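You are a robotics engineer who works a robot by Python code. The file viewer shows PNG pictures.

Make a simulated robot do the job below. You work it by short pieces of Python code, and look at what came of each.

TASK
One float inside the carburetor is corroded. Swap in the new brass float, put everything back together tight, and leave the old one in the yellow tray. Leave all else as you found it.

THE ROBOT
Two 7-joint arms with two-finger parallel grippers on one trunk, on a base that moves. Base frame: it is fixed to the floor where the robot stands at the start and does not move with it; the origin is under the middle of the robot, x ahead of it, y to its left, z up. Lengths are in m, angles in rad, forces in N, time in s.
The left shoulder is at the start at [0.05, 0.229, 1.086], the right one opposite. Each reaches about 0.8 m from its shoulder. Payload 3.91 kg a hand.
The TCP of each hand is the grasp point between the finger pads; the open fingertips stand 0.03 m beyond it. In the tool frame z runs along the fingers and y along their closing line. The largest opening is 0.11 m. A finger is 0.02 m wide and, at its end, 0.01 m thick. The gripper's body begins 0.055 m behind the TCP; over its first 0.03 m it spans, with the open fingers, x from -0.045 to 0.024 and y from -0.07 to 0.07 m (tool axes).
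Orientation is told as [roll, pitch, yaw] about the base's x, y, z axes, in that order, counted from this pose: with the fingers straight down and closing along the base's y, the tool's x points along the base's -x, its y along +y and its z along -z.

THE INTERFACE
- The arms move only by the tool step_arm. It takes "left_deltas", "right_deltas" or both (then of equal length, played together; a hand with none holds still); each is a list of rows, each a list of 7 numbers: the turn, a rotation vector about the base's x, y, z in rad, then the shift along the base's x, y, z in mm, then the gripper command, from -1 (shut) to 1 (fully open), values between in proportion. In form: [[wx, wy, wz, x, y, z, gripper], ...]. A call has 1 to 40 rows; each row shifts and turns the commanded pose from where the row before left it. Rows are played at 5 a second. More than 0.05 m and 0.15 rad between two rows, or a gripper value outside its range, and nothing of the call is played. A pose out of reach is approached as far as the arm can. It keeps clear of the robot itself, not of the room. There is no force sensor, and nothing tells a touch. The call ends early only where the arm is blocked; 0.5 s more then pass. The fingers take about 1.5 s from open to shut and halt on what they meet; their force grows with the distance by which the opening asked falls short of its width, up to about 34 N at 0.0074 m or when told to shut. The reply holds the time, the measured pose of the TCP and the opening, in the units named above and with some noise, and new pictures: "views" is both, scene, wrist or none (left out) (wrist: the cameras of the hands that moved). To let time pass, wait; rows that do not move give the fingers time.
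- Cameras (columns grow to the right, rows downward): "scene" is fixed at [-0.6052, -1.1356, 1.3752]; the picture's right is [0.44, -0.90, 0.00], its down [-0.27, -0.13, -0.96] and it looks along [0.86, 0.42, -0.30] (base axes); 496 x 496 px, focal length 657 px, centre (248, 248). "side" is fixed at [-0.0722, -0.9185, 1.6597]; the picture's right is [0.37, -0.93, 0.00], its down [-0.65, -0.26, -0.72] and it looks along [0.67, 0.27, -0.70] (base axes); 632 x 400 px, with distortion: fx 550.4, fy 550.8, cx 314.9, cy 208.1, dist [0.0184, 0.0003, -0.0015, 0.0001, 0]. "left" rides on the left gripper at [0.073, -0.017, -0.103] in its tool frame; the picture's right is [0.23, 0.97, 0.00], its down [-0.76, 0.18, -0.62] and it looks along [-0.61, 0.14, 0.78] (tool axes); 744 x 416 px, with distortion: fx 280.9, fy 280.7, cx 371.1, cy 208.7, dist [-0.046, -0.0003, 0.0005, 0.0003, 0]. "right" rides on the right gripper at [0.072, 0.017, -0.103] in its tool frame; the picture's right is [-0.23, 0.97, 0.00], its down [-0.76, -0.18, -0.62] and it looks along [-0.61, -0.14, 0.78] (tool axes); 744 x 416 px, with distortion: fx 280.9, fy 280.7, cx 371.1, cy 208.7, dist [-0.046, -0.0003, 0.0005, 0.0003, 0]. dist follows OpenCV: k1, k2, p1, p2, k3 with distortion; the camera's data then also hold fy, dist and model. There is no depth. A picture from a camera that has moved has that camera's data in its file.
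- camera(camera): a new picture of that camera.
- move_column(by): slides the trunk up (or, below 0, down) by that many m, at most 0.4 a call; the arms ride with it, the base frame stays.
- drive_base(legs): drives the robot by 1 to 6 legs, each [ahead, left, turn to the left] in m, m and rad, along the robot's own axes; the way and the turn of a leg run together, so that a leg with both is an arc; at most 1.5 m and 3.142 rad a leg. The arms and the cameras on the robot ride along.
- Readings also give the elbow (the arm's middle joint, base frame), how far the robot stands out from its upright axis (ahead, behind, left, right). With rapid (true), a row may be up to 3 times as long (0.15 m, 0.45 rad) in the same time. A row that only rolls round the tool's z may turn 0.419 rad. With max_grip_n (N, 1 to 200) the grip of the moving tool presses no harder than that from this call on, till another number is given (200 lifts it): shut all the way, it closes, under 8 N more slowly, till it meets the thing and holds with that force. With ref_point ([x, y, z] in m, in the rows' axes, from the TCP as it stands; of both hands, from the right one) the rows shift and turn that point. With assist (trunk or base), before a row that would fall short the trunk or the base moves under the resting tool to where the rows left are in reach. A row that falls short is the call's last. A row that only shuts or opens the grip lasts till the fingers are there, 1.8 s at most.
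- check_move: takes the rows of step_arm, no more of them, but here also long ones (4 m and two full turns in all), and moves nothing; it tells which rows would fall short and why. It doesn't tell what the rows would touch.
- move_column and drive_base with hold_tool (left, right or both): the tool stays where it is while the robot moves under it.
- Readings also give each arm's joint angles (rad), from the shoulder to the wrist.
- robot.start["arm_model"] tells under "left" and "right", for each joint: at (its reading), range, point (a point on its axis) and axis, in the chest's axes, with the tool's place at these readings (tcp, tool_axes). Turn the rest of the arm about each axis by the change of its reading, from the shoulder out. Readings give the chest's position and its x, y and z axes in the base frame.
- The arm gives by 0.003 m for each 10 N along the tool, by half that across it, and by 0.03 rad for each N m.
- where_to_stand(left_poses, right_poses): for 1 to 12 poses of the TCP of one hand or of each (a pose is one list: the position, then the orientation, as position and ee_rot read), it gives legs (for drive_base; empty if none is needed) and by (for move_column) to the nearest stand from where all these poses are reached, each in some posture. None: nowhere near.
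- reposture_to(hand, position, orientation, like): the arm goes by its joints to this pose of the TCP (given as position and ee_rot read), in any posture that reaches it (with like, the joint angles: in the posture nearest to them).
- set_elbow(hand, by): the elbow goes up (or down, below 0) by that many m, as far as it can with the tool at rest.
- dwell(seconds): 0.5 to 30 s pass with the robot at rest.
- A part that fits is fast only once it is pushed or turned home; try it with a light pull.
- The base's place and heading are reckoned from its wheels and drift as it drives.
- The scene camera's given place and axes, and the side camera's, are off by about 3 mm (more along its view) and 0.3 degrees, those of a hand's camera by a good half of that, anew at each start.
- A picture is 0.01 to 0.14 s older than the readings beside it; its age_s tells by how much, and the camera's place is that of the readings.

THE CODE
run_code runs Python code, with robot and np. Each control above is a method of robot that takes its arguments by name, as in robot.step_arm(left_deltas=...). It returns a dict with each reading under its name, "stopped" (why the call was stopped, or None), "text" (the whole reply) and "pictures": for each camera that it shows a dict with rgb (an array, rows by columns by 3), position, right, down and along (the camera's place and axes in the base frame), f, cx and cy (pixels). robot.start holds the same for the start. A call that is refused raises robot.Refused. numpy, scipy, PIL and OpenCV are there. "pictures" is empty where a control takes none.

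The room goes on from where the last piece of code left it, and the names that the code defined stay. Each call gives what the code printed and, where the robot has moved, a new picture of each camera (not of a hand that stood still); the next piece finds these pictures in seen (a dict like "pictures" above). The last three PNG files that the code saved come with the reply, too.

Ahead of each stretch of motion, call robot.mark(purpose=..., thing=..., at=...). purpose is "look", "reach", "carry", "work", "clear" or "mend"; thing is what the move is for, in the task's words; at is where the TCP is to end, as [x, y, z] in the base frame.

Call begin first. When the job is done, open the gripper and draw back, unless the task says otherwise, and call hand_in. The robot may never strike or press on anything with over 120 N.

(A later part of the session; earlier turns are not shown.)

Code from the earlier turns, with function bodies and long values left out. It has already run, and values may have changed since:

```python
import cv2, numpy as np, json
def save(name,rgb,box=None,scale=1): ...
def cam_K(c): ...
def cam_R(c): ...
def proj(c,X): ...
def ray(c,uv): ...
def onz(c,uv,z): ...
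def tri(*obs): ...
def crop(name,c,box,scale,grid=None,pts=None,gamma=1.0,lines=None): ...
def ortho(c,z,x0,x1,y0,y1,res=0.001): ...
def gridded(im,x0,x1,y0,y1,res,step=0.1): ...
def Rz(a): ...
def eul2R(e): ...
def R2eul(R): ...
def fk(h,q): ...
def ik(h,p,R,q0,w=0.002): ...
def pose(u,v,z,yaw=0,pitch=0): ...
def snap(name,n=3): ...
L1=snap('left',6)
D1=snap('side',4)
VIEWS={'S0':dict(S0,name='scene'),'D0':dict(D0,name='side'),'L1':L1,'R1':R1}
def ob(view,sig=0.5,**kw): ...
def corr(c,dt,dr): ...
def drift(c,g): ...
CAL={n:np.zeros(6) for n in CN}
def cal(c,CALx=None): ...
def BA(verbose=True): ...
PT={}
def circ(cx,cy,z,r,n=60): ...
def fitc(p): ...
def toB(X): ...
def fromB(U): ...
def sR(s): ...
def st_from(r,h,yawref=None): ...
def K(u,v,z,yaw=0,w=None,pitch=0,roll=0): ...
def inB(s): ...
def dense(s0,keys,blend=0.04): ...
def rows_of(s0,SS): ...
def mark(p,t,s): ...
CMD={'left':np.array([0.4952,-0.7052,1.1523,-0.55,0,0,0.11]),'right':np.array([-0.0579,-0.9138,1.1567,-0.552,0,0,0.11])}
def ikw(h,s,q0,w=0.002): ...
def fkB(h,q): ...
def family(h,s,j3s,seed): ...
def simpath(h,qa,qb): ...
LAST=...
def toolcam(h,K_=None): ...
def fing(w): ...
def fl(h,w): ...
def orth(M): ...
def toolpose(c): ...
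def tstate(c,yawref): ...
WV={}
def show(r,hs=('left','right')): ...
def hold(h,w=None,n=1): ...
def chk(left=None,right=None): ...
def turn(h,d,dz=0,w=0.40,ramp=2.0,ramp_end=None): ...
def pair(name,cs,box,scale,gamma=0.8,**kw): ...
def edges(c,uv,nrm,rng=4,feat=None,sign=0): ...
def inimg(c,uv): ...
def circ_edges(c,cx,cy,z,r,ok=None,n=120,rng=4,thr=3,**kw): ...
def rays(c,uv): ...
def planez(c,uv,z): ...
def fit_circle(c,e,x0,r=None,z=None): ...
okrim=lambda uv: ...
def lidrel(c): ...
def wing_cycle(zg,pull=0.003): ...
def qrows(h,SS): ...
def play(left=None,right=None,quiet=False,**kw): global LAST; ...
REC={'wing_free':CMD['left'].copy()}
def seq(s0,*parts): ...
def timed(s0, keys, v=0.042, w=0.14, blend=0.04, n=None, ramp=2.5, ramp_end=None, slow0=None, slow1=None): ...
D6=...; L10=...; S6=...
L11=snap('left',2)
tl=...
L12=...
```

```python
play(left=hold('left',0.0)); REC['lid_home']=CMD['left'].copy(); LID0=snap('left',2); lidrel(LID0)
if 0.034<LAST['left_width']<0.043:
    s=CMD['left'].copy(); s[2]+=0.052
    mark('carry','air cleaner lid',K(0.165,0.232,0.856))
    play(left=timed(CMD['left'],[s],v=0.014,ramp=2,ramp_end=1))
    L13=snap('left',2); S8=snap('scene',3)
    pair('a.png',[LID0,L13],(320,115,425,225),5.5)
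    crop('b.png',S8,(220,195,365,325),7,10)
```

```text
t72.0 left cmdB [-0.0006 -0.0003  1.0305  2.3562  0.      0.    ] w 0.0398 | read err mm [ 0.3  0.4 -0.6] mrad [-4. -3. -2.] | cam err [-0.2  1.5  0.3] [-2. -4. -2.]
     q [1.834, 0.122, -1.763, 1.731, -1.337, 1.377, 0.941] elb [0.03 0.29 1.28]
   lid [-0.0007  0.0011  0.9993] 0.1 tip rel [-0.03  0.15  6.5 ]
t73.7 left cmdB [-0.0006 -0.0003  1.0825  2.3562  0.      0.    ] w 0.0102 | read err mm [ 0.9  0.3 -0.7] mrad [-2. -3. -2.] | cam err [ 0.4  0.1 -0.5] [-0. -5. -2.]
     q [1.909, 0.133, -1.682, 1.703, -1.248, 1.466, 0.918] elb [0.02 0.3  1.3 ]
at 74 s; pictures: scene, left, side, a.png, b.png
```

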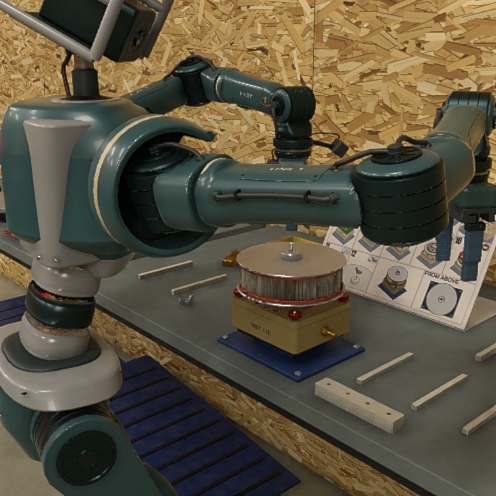

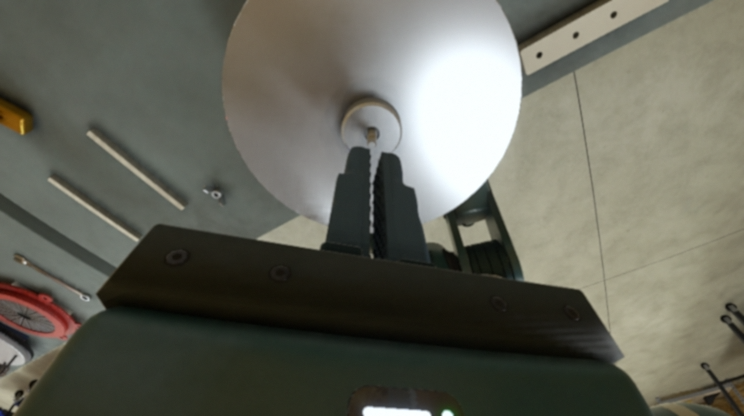

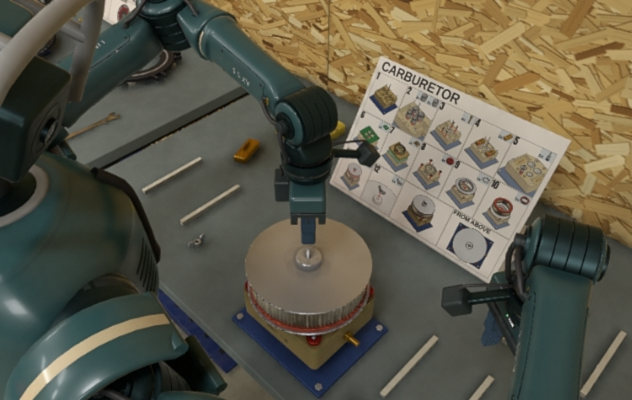

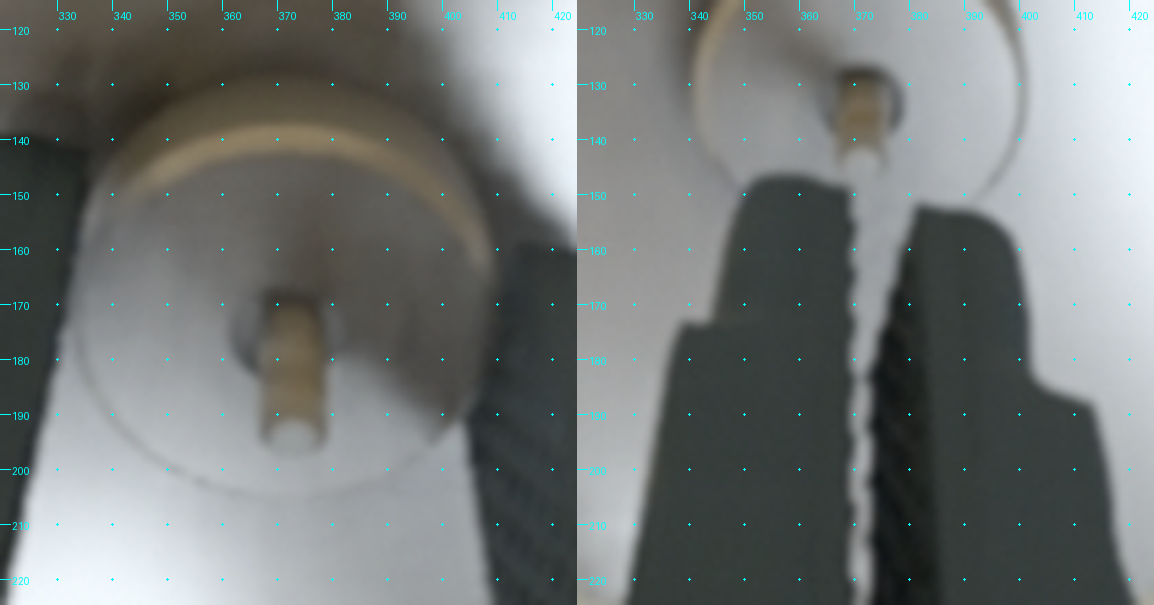

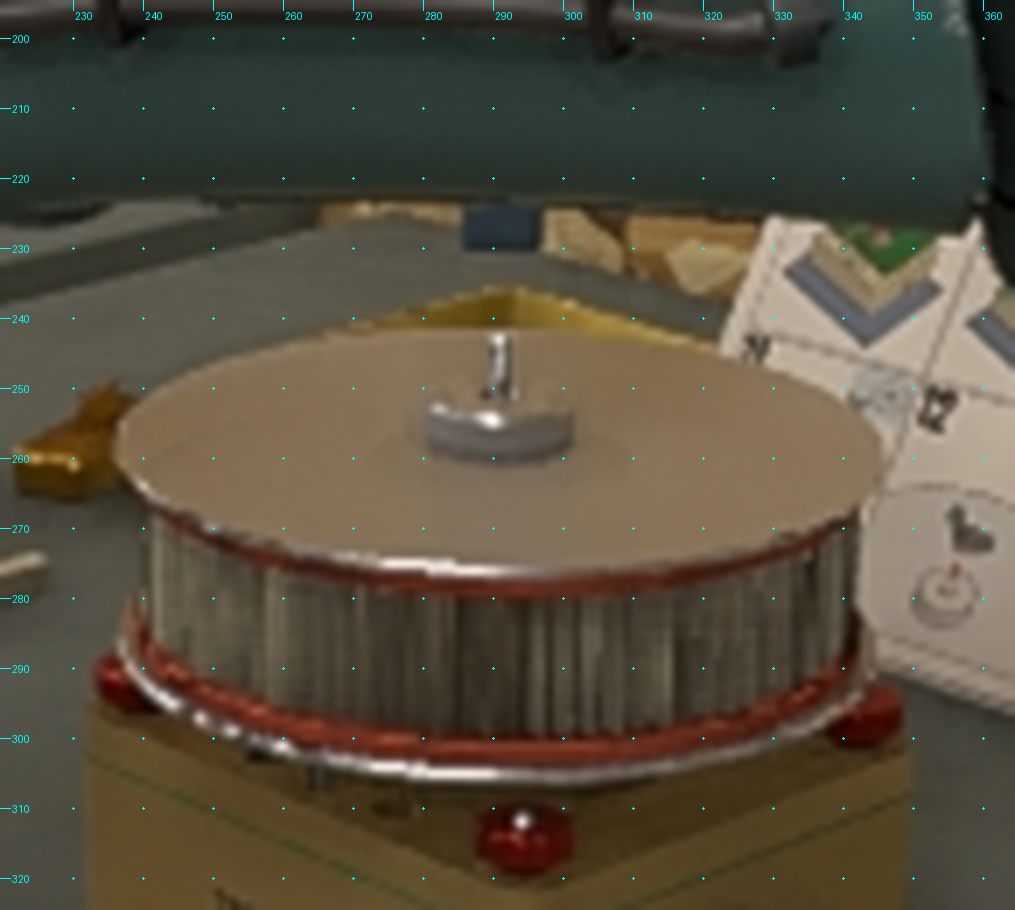

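```python
def z_at(c,uv,xy):
    o,v=ray(c,uv); t=((np.array(xy)[:2]-o[:2])@v[:2])/(v[:2]@v[:2]); return (o+v*t)[2]
cS=cal(S8); dirc=(np.array(cS['position'])-PT['stud'])[:2]; dirc/=np.linalg.norm(dirc)
A=PT['stud'][:2]
print('tip S7 (tcp 1.0305)',z_at(cS,(291,261.8),A+dirc*0.038),'step',z_at(cS,(291,247),A+dirc*0.043))
print('tip S8 (tcp 1.082)',z_at(cS,(291,230.3),A+dirc*0.015))
print('boss bottom',z_at(cS,(291,260.3),A+dirc*0.02),'boss top',z_at(cS,(291,254.6),A+dirc*0.019),'hole',z_at(cS,(291,251),A),'lid front top',z_at(cS,(291,275.3),A+dirc*0.1),'bottom',z_at(cS,(291,277.2),A+dirc*0.1))
lidrel(L13)
pair('a.png',[S6,S8],(228,232,352,322),5,gamma=1)
D8=snap('side',4)
pair('b.png',[D6,D8],(238,210,380,350),4.4,gamma=1)
# fingers seen side-on
pair('c.png',[D1,D8],(285,140,370,260),7,gamma=0.6)
```

```text
tip S7 (tcp 1.0305) 1.0032408322714703 step 1.0321127824829948
tip S8 (tcp 1.082) 1.0543294739806508
boss bottom 0.9999865034338533 boss top 1.0103804862856203 hole 1.0110488428487416 lid front top 1.000376575718794 bottom 0.996998527353129
   lid [ 0.0003 -0.0005  0.9984] 0.12 tip rel [-0.28  0.26 58.67]
at 74 s; pictures: a.png, b.png, c.png
```

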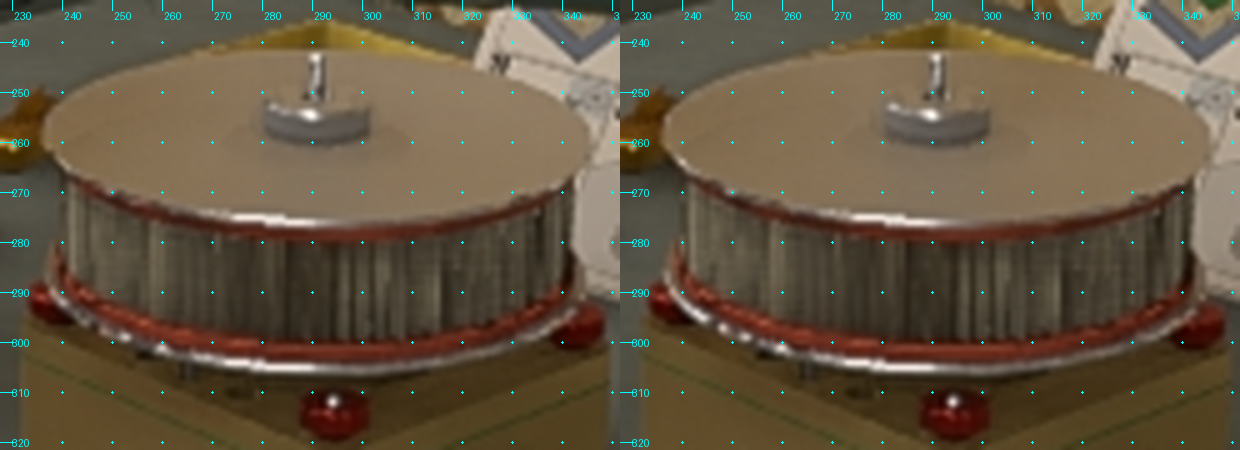

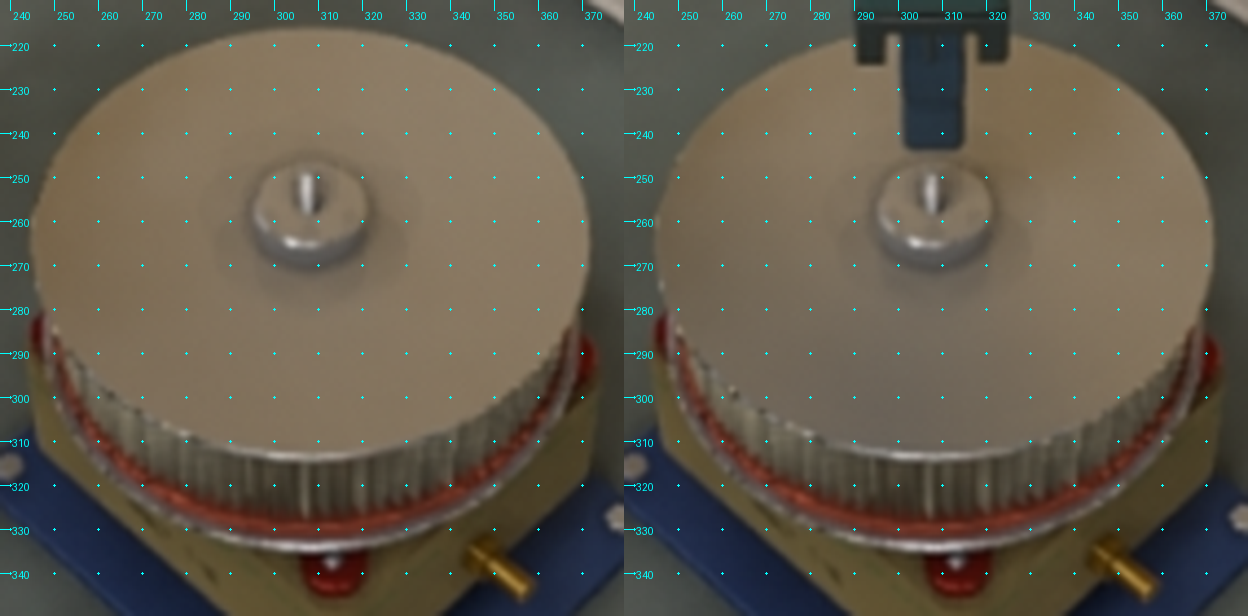

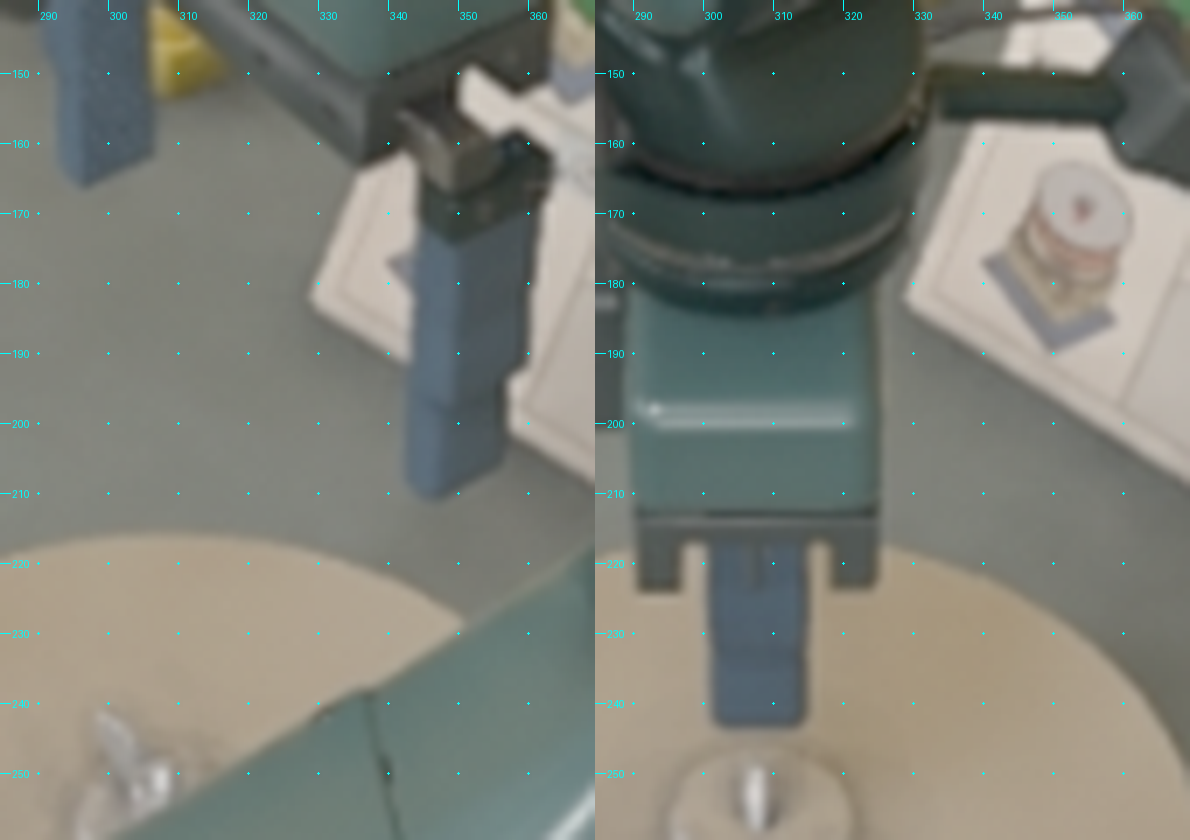

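```python
mark('mend','air cleaner lid',K(-0.0006,-0.0003,1.028))
tl=timed(CMD['left'],[K(-0.0003,-0.0005,1.06,0.75*np.pi,0.056),K(-0.0003,-0.0005,1.0277,0.75*np.pi)],v=0.009,blend=0,ramp=1.5,slow1=(0.004,0.004))
print(len(tl),tl[:,6],tl[:,2])
play(left=tl); lidrel(snap('left',1))
play(left=hold('left',0.0)); REC['lid_home']=CMD['left'].copy(); LID0=snap('left',2); lidrel(LID0)
s=CMD['left'].copy(); s[2]+=0.008
play(left=timed(CMD['left'],[s],v=0.004,ramp=1))
L14=snap('left',2); S9=snap('scene',3); lidrel(L14)
pair('a.png',[LID0,L14],(320,115,425,225),5.5)
pair('b.png',[S8,S9],(228,222,352,322),5,gamma=1)
```

```text
8 [0.0074 0.0296 0.0519 0.056  0.056  0.056  0.056  0.056 ] [1.0795 1.0706 1.0617 1.0527 1.0438 1.0349 1.0297 1.0277]
t75.8 left cmdB [-0.0003 -0.0005  1.0277  2.3562  0.      0.    ] w 0.056 | read err mm [-0.6  1.1  0.5] mrad [-4. -5.  0.] | cam err [1.2 0.  1.4] [-2. -5. -0.]
     q [1.826, 0.124, -1.759, 1.731, -1.346, 1.379, 0.942] elb [0.03 0.3  1.27]
   lid [ 0.0004 -0.0011  0.9992] 0.11 tip rel [0.61 0.54 4.9 ]
t76.9 left cmdB [-0.0003 -0.0005  1.0277  2.3562  0.      0.    ] w 0.0396 | read err mm [-0.9  0.9  0.5] mrad [-4. -5.  0.] | cam err [ 1.  -0.3  1.4] [-2. -5.  0.]
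     q [1.824, 0.124, -1.759, 1.731, -1.344, 1.379, 0.942] elb [0.03 0.3  1.27]
   lid [ 0.0007 -0.0009  0.9992] 0.11 tip rel [0.05 0.01 4.86]
t78.2 left cmdB [-0.0003 -0.0005  1.0357  2.3562  0.      0.    ] w 0.0396 | read err mm [ 0.7  0.3 -0.7] mrad [-4. -3.  0.] | cam err [-1.2  0.4 -0.4] [-2. -4. -0.]
     q [1.834, 0.127, -1.749, 1.731, -1.333, 1.389, 0.941] elb [0.03 0.29 1.27]
   lid [-0.0005  0.001   1.0027] 0.14 tip rel [-0.95 -1.17  7.59]
at 78 s; pictures: scene, left, side, a.png, b.png
```

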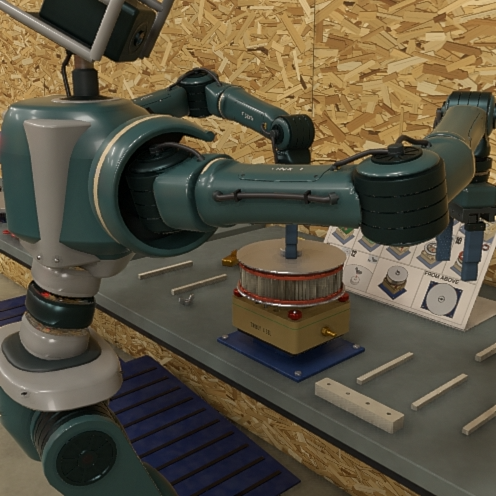

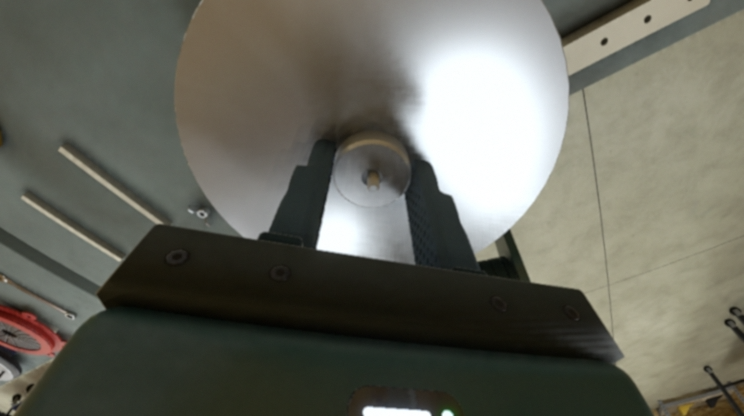

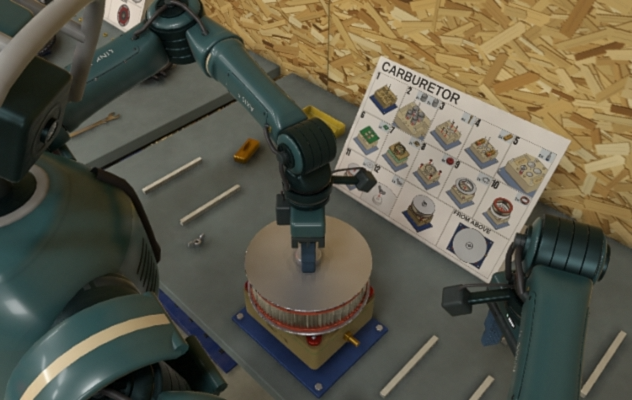

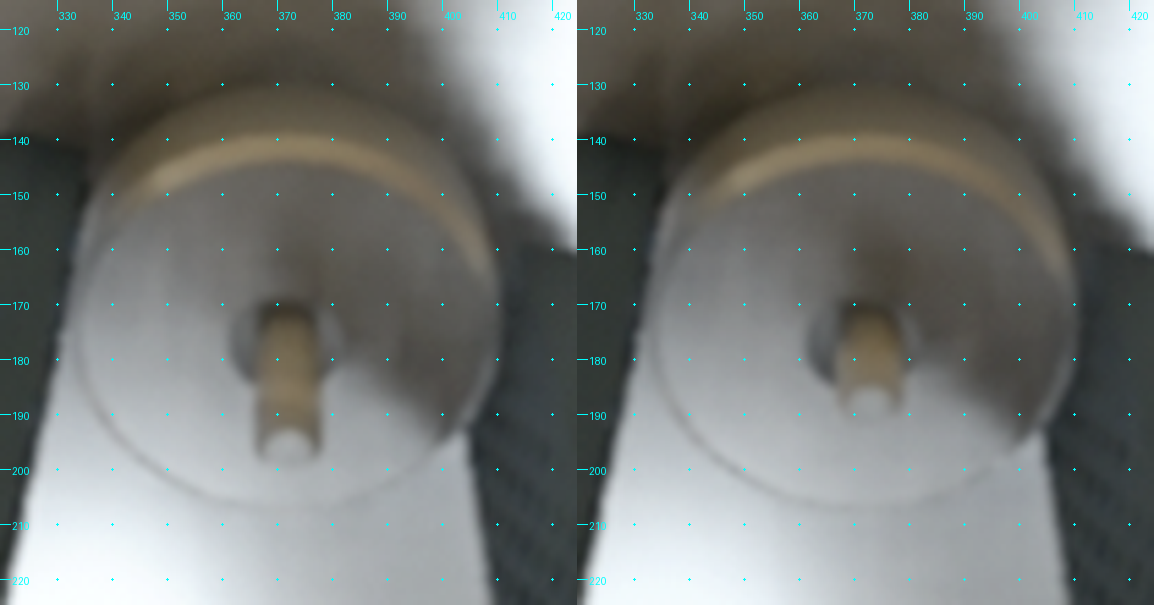

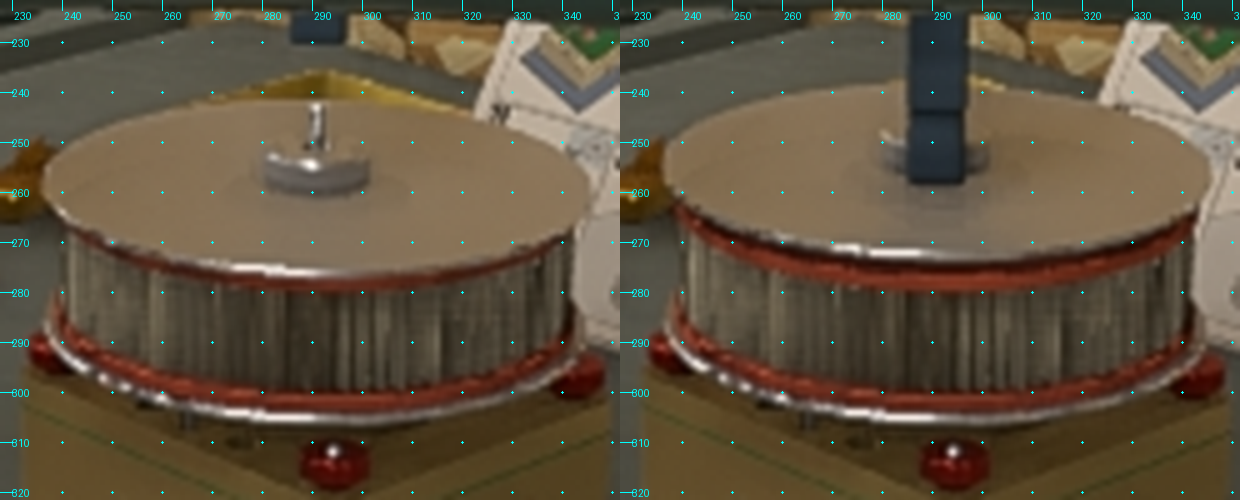

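```python
def shift(ca,cb,box,rng=6):
    g=lambda c:cv2.cvtColor(c['rgb'],cv2.COLOR_RGB2GRAY).astype(np.float32)
    hp=lambda I:cv2.GaussianBlur(I,(0,0),0.8)-cv2.GaussianBlur(I,(0,0),4)
    A,B=hp(g(ca)),hp(g(cb)); x0,y0,x1,y1=box
    M=cv2.matchTemplate(B[y0-rng:y1+rng,x0-rng:x1+rng],A[y0:y1,x0:x1],cv2.TM_CCOEFF_NORMED)
    j,i=np.unravel_index(M.argmax(),M.shape); sub=lambda a,b,c:0.5*(a-c)/(a-2*b+c)
    dx=i-rng+(sub(*M[j,i-1:i+2]) if 0<i<2*rng else 0); dy=j-rng+(sub(*M[j-1:j+2,i]) if 0<j<2*rng else 0)
    return np.array([dx,dy]).round(2),round(float(M.max()),2)
mark('carry','air cleaner lid',K(0.165,0.232,0.853))
shots=[]
for k in range(3):
    s=CMD['left'].copy(); s[2]+=0.010
    r=play(left=timed(CMD['left'],[s],v=0.005,ramp=1)); c=WV['left']; shots.append(c)
    d,q=shift(L14,c,(345,132,400,160)); ez=(r['left_position'][2]+tstate(c,2)[2])/2-CMD['left'][2]; print(d,q,round(ez*1000,1))
    if abs(d[1])>0.8 or ez<-0.003: break
pair('a.png',shots,(335,120,410,215),5.3)
S10=snap('scene',3); pair('b.png',[S9,S10],(228,212,352,322),5,gamma=1)
```

```text
t79.3 left cmdB [-0.0003 -0.0005  1.0457  2.3562  0.      0.    ] w 0.0396 | read err mm [ 0.1 -0.1  0.3] mrad [-4. -5.  0.] | cam err [-0.   0.7 -1.1] [-3. -3. -0.]
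     q [1.85, 0.127, -1.731, 1.726, -1.316, 1.407, 0.937] elb [0.02 0.29 1.28]
[-0.    0.01] 0.99 -0.4
t80.3 left cmdB [-0.0003 -0.0005  1.0557  2.3562  0.      0.    ] w 0.0396 | read err mm [ 0.9  1.3 -0.6] mrad [-4. -3.  0.] | cam err [-0.3  1.1 -0.1] [ 0. -3.  0.]
     q [1.864, 0.129, -1.717, 1.721, -1.299, 1.424, 0.932] elb [0.02 0.3  1.28]
[ 0.01 -0.  ] 0.99 -0.3
t81.4 left cmdB [-0.0003 -0.0005  1.0657  2.3562  0.      0.    ] w 0.0396 | read err mm [ 2.   0.3 -1.5] mrad [-2. -3.  0.] | cam err [ 1.2 -0.   0.2] [-1. -3. -1.]
     q [1.895, 0.129, -1.717, 1.712, -1.265, 1.429, 0.92] elb [0.02 0.3  1.29]
[-0.01  0.07] 0.98 -0.7
at 81 s; pictures: scene, left, side, a.png, b.png
```

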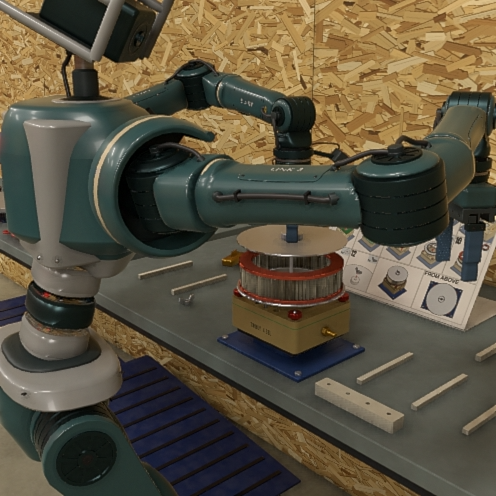

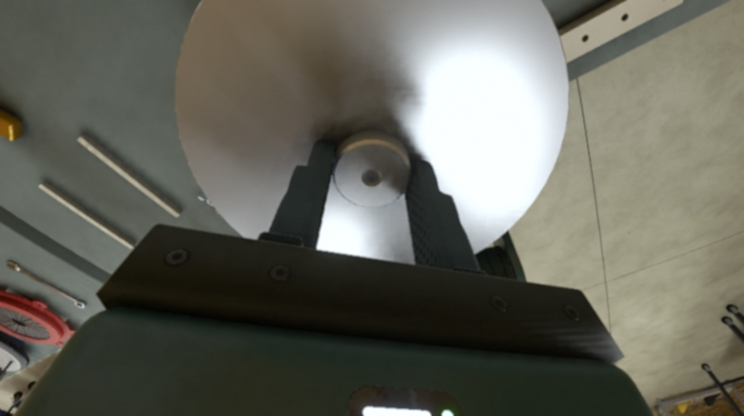

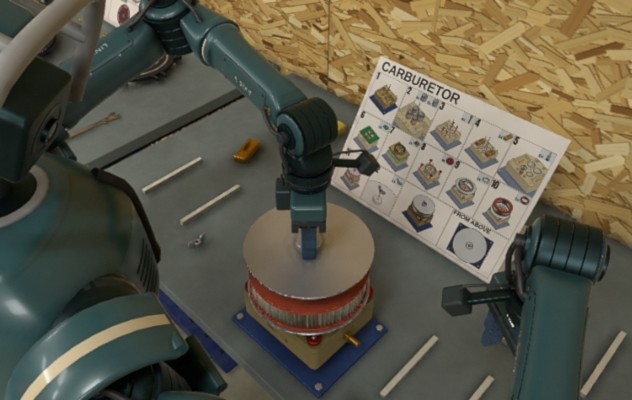

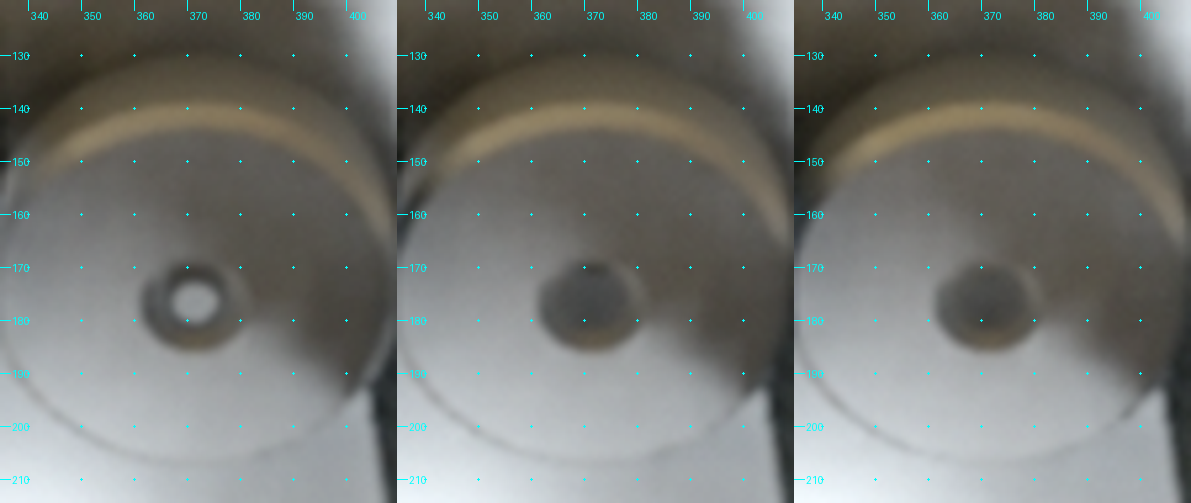

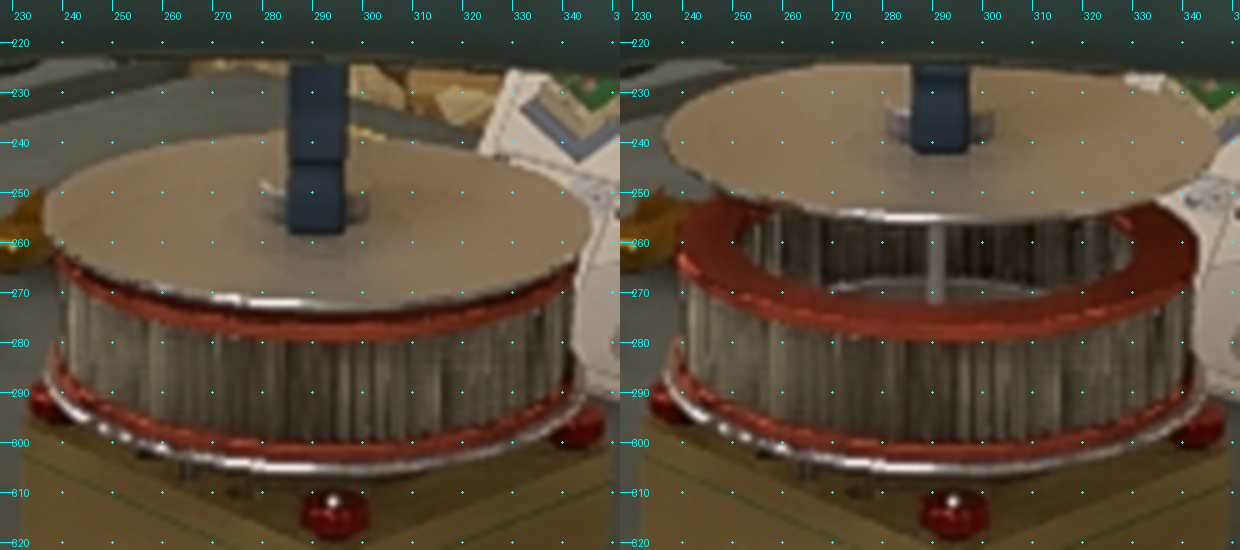

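```python
REC['lid_above']=CMD['left'].copy(); LID_IN_HAND=snap('left',2)
Y=0.75*np.pi
tl=timed(CMD['left'],[K(0,0,1.088,Y),K(0.16,0.225,1.085,Y),K(0.165,0.232,0.95,Y),K(0.165,0.232,0.8525,Y)],v=0.032,blend=[0.012,0.05,0.03],slow0=(0.006,0.008),slow1=(0.008,0.005))
print(len(tl))
if chk(left=tl):
    play(left=tl); L15=snap('left',2); print(shift(LID_IN_HAND,L15,(345,132,400,160)))
    S11=snap('scene',4); D11=snap('side',4)
    crop('a.png',S11,(215,215,365,325),8,10)
    crop('b.png',D11,(225,130,395,350),5,10)
```

```text
21
t86.0 left cmdB [0.165  0.232  0.8525 2.3562 0.     0.    ] w 0.0396 | read err mm [0.  0.1 1.1] mrad [-4. -5.  0.] | cam err [-0.8  0.9  1. ] [-2. -2.  1.]
     q [1.494, 0.667, -1.937, 1.515, -1.613, 1.152, 0.25] elb [0.01 0.46 1.16]
(array([-0.16, -0.04]), 0.94)
at 86 s; pictures: scene, left, side, a.png, b.png
```

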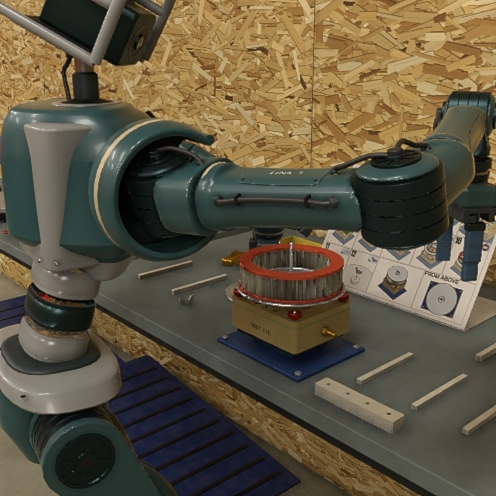

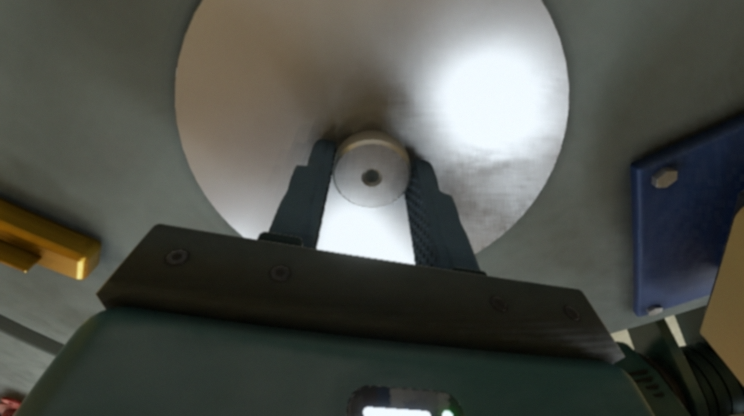

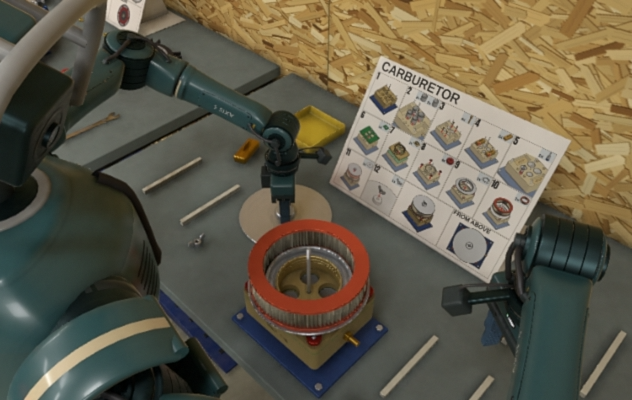

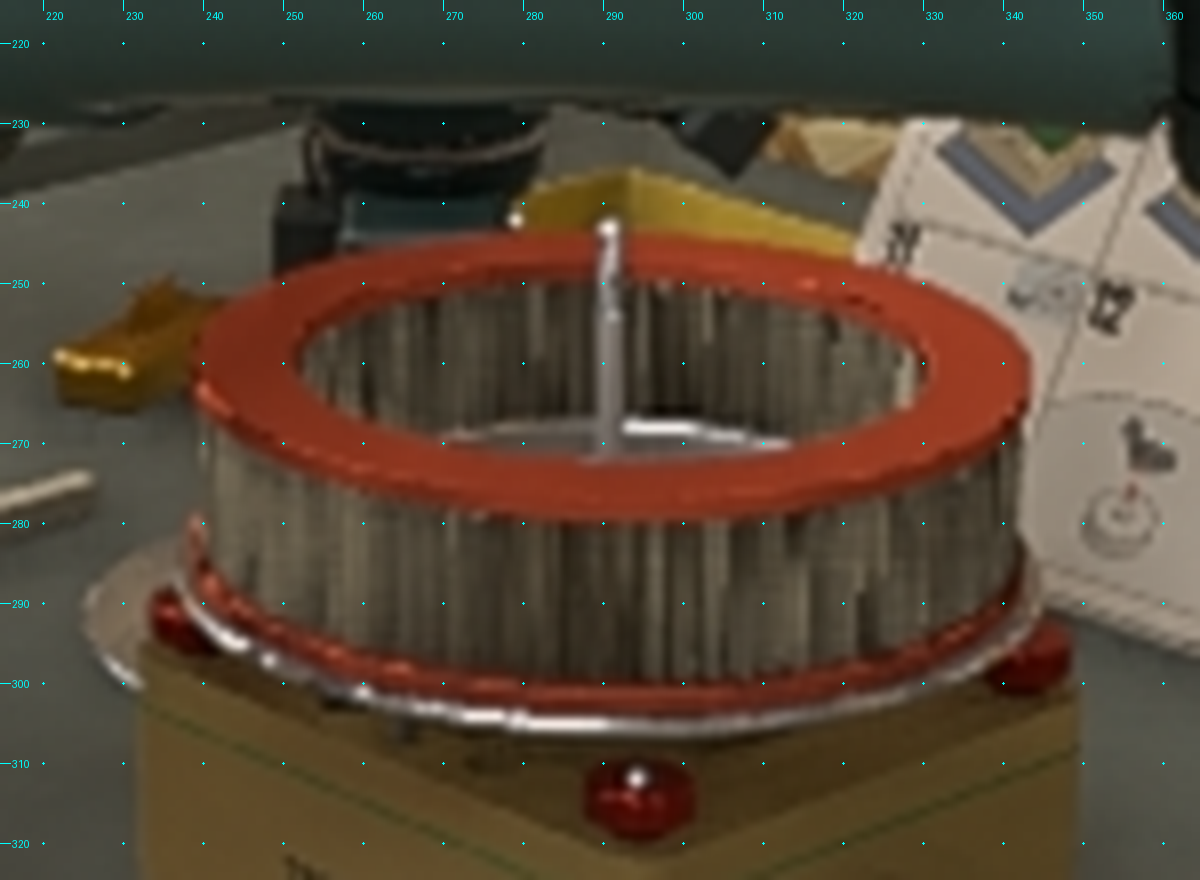

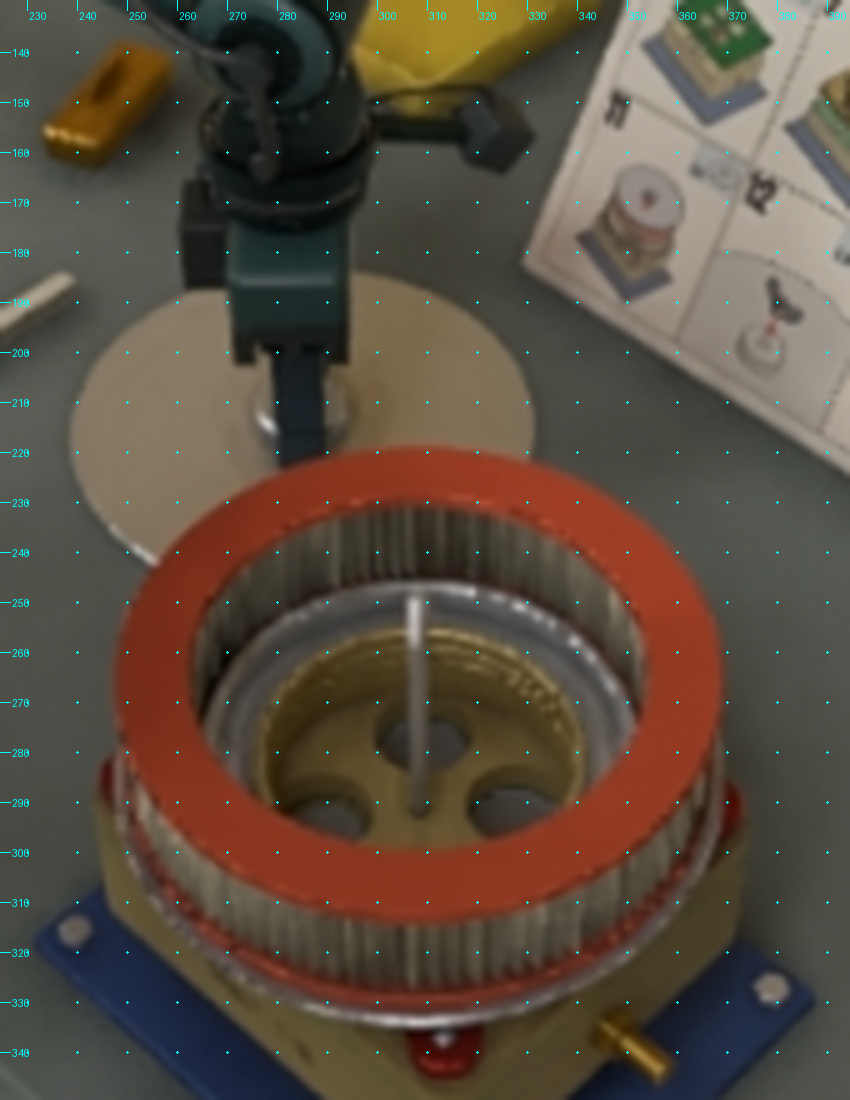

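```python
cD=cal(D11); red=lambda im:im[...,0]-im[...,1]
for r0 in (0.095,0.071):
    e=circ_edges(cD,0.447,-0.6995,0.996,r0,(lambda uv:uv[:,1]<285) if r0>0.08 else None,rng=3,feat=red); x,res=fit_circle(cD,e,[0.447,-0.6995,r0],z=0.9965); print(len(e),toB([x[0],x[1],0]),x[2],res)
mark('clear','air cleaner lid',K(0.165,0.232,0.95))
play(left=hold('left',0.056)); REC['lid_rest']=CMD['left'].copy(); LID_REST=snap('left',2); print(shift(L15,LID_REST,(345,132,400,160)))
a=np.radians(45); RF=0.083
tl=timed(CMD['left'],[K(0.165,0.232,1.0,Y),K(0.09,0.11,1.075,Y,0.046),K(RF*np.cos(a),RF*np.sin(a),1.05,Y)],blend=[0.06,0.04],slow0=(0.01,0.012))
if chk(left=tl):
    mark('reach','air filter ring',K(RF*np.cos(a),RF*np.sin(a),0.987)); play(left=tl)
    L16=snap('left',3); crop('a.png',L16,(300,0,640,290),3.6,20)
```

```text
80 [-0.0007 -0.0015  0.    ] 0.09563236993017463 0.1730146319122161
120 [-0.0022 -0.0027  0.    ] 0.0708176387180933 0.5429791768084489
t86.8 left cmdB [0.165  0.232  0.8525 2.3562 0.     0.    ] w 0.0555 | read err mm [ 0.1 -0.1  1.1] mrad [-4. -5.  0.] | cam err [-0.8  0.8  1. ] [-2. -2.  0.]
     q [1.494, 0.665, -1.936, 1.513, -1.613, 1.152, 0.25] elb [0.01 0.46 1.16]
(array([0.39, 0.23]), 0.96)
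t89.6 left cmdB [0.0587 0.0587 1.05   2.3562 0.     0.    ] w 0.0462 | read err mm [0.9 0.8 0.5] mrad [-3.  4. -5.] | cam err [0.4 0.8 0.2] [-2.  4. -4.]
     q [1.834, 0.316, -1.747, 1.714, -1.335, 1.454, 0.742] elb [0.03 0.35 1.27]
at 90 s; pictures: scene, left, side, a.png
```

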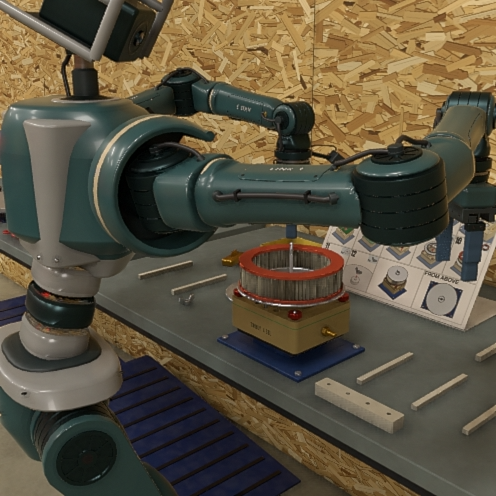

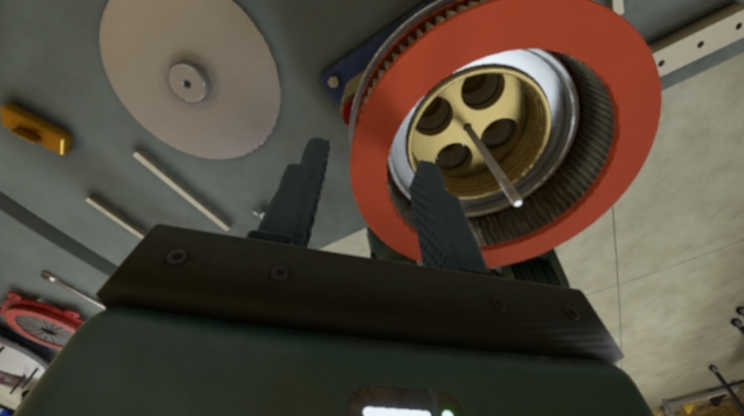

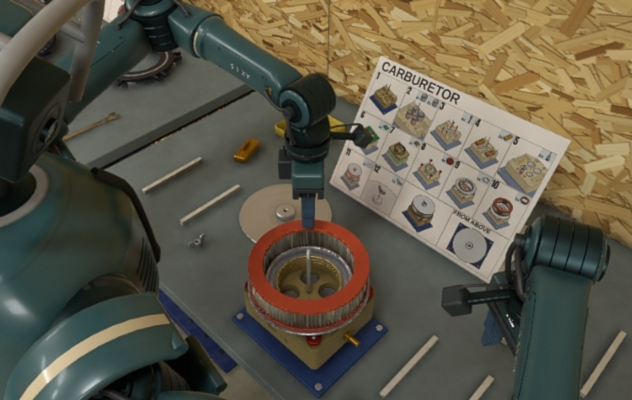

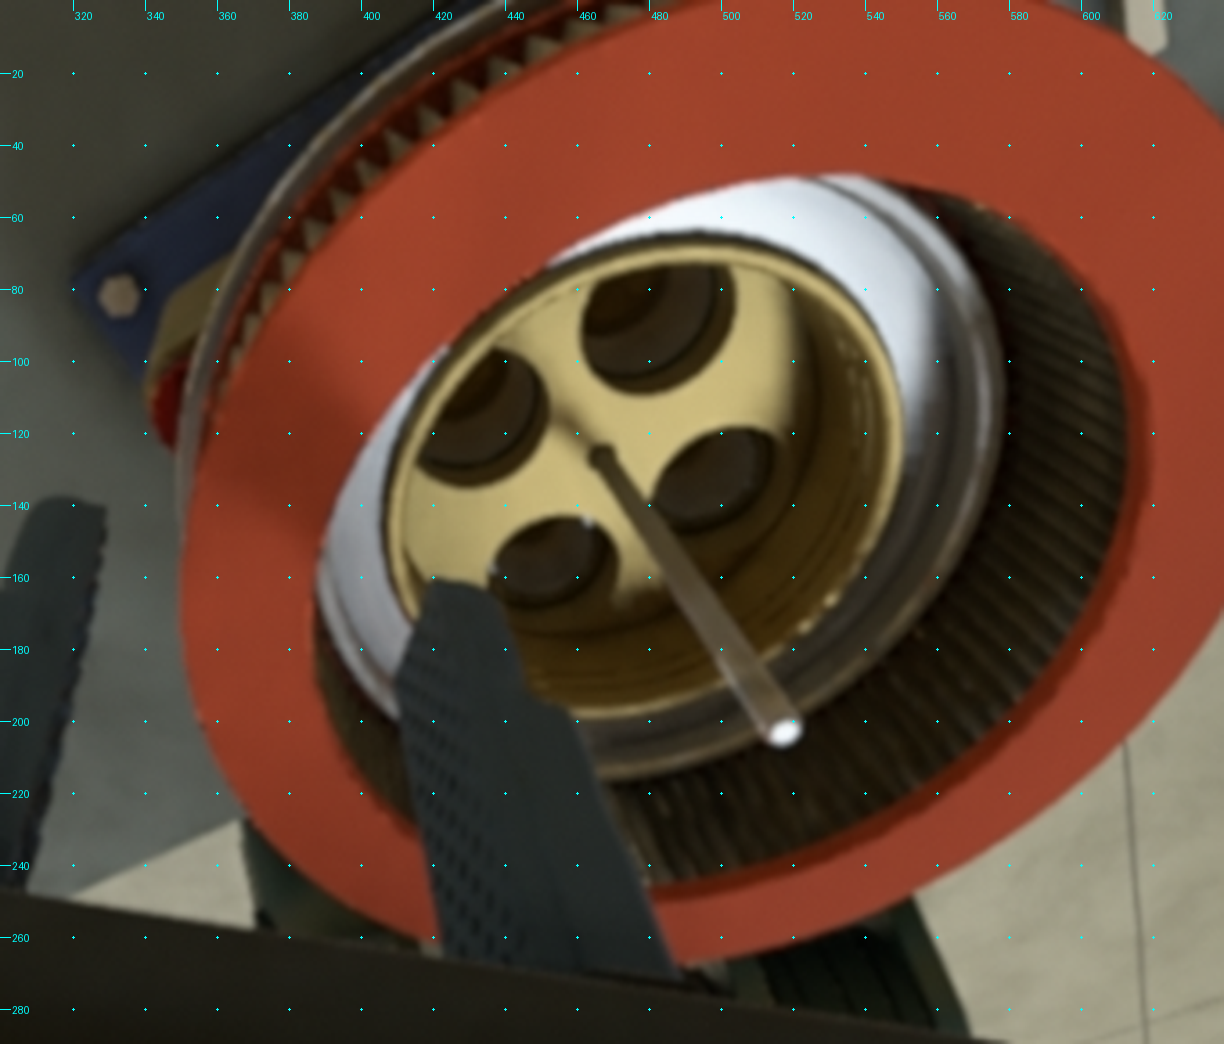

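```python
cL=cal(L16)
nofing=lambda uv:~((uv[:,0]>400)&(uv[:,0]<495)&(uv[:,1]>155))&(uv[:,1]<250)
e=circ_edges(cL,0.447,-0.6995,0.9965,0.095,lambda uv:nofing(uv)&((uv[:,1]>170)|(uv[:,0]>600)),rng=5,feat=red); x,res=fit_circle(cL,e,[0.447,-0.6995,0.095],z=0.9965); print('outer',len(e),toB([x[0],x[1],0]),x[2],res)
e=circ_edges(cL,0.447,-0.6995,0.9965,0.07,lambda uv:nofing(uv)&(uv[:,0]<540)&(uv[:,1]<160),rng=5,feat=red); x,res=fit_circle(cL,e,[0.447,-0.6995,0.07],z=0.9965); print('inner',len(e),toB([x[0],x[1],0]),x[2],res)
print('stud tip',tri((cL,(517.5,203)),(cal(L12),(371.4,193.8)),(cal(L1),(358,40.3)),(cal(S11),(290.6,242.8))))
print('stud foot',tri((cL,(466.5,126.5)),(cD,(308,291.5))))
mod=[(0.951,0.0695),(0.951,0.066),(0.945,0.0575),(0.948,0.052),(0.948,0.056),(0.927,0.052)]
crop('a.png',cL,(370,40,600,230),5.2,20,lines=[proj(cL,circ(0.4468,-0.6997,z,r)) for z,r in mod])
crop('b.png',cD,(255,235,365,305),11,10,lines=[proj(cD,circ(0.4468,-0.6997,z,r)) for z,r in mod])
```

```text
outer 58 [-0.0006  0.0001  0.    ] 0.09620165093542853 0.0881100747563146
inner 28 [-0.0007  0.0002  0.    ] 0.07268735217322249 0.08486886837685143
stud tip (array([ 0.4459, -0.6993,  1.0271]), [array([-0.6, -1.3]), array([0., 1.]), array([-0.7, -0.2]), array([-0.2, -0.2])])
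stud foot (array([ 0.4463, -0.6992,  0.9193]), [array([ 0.1, -0.2]), array([-0.1, -0. ])])
at 90 s; pictures: a.png, b.png
```

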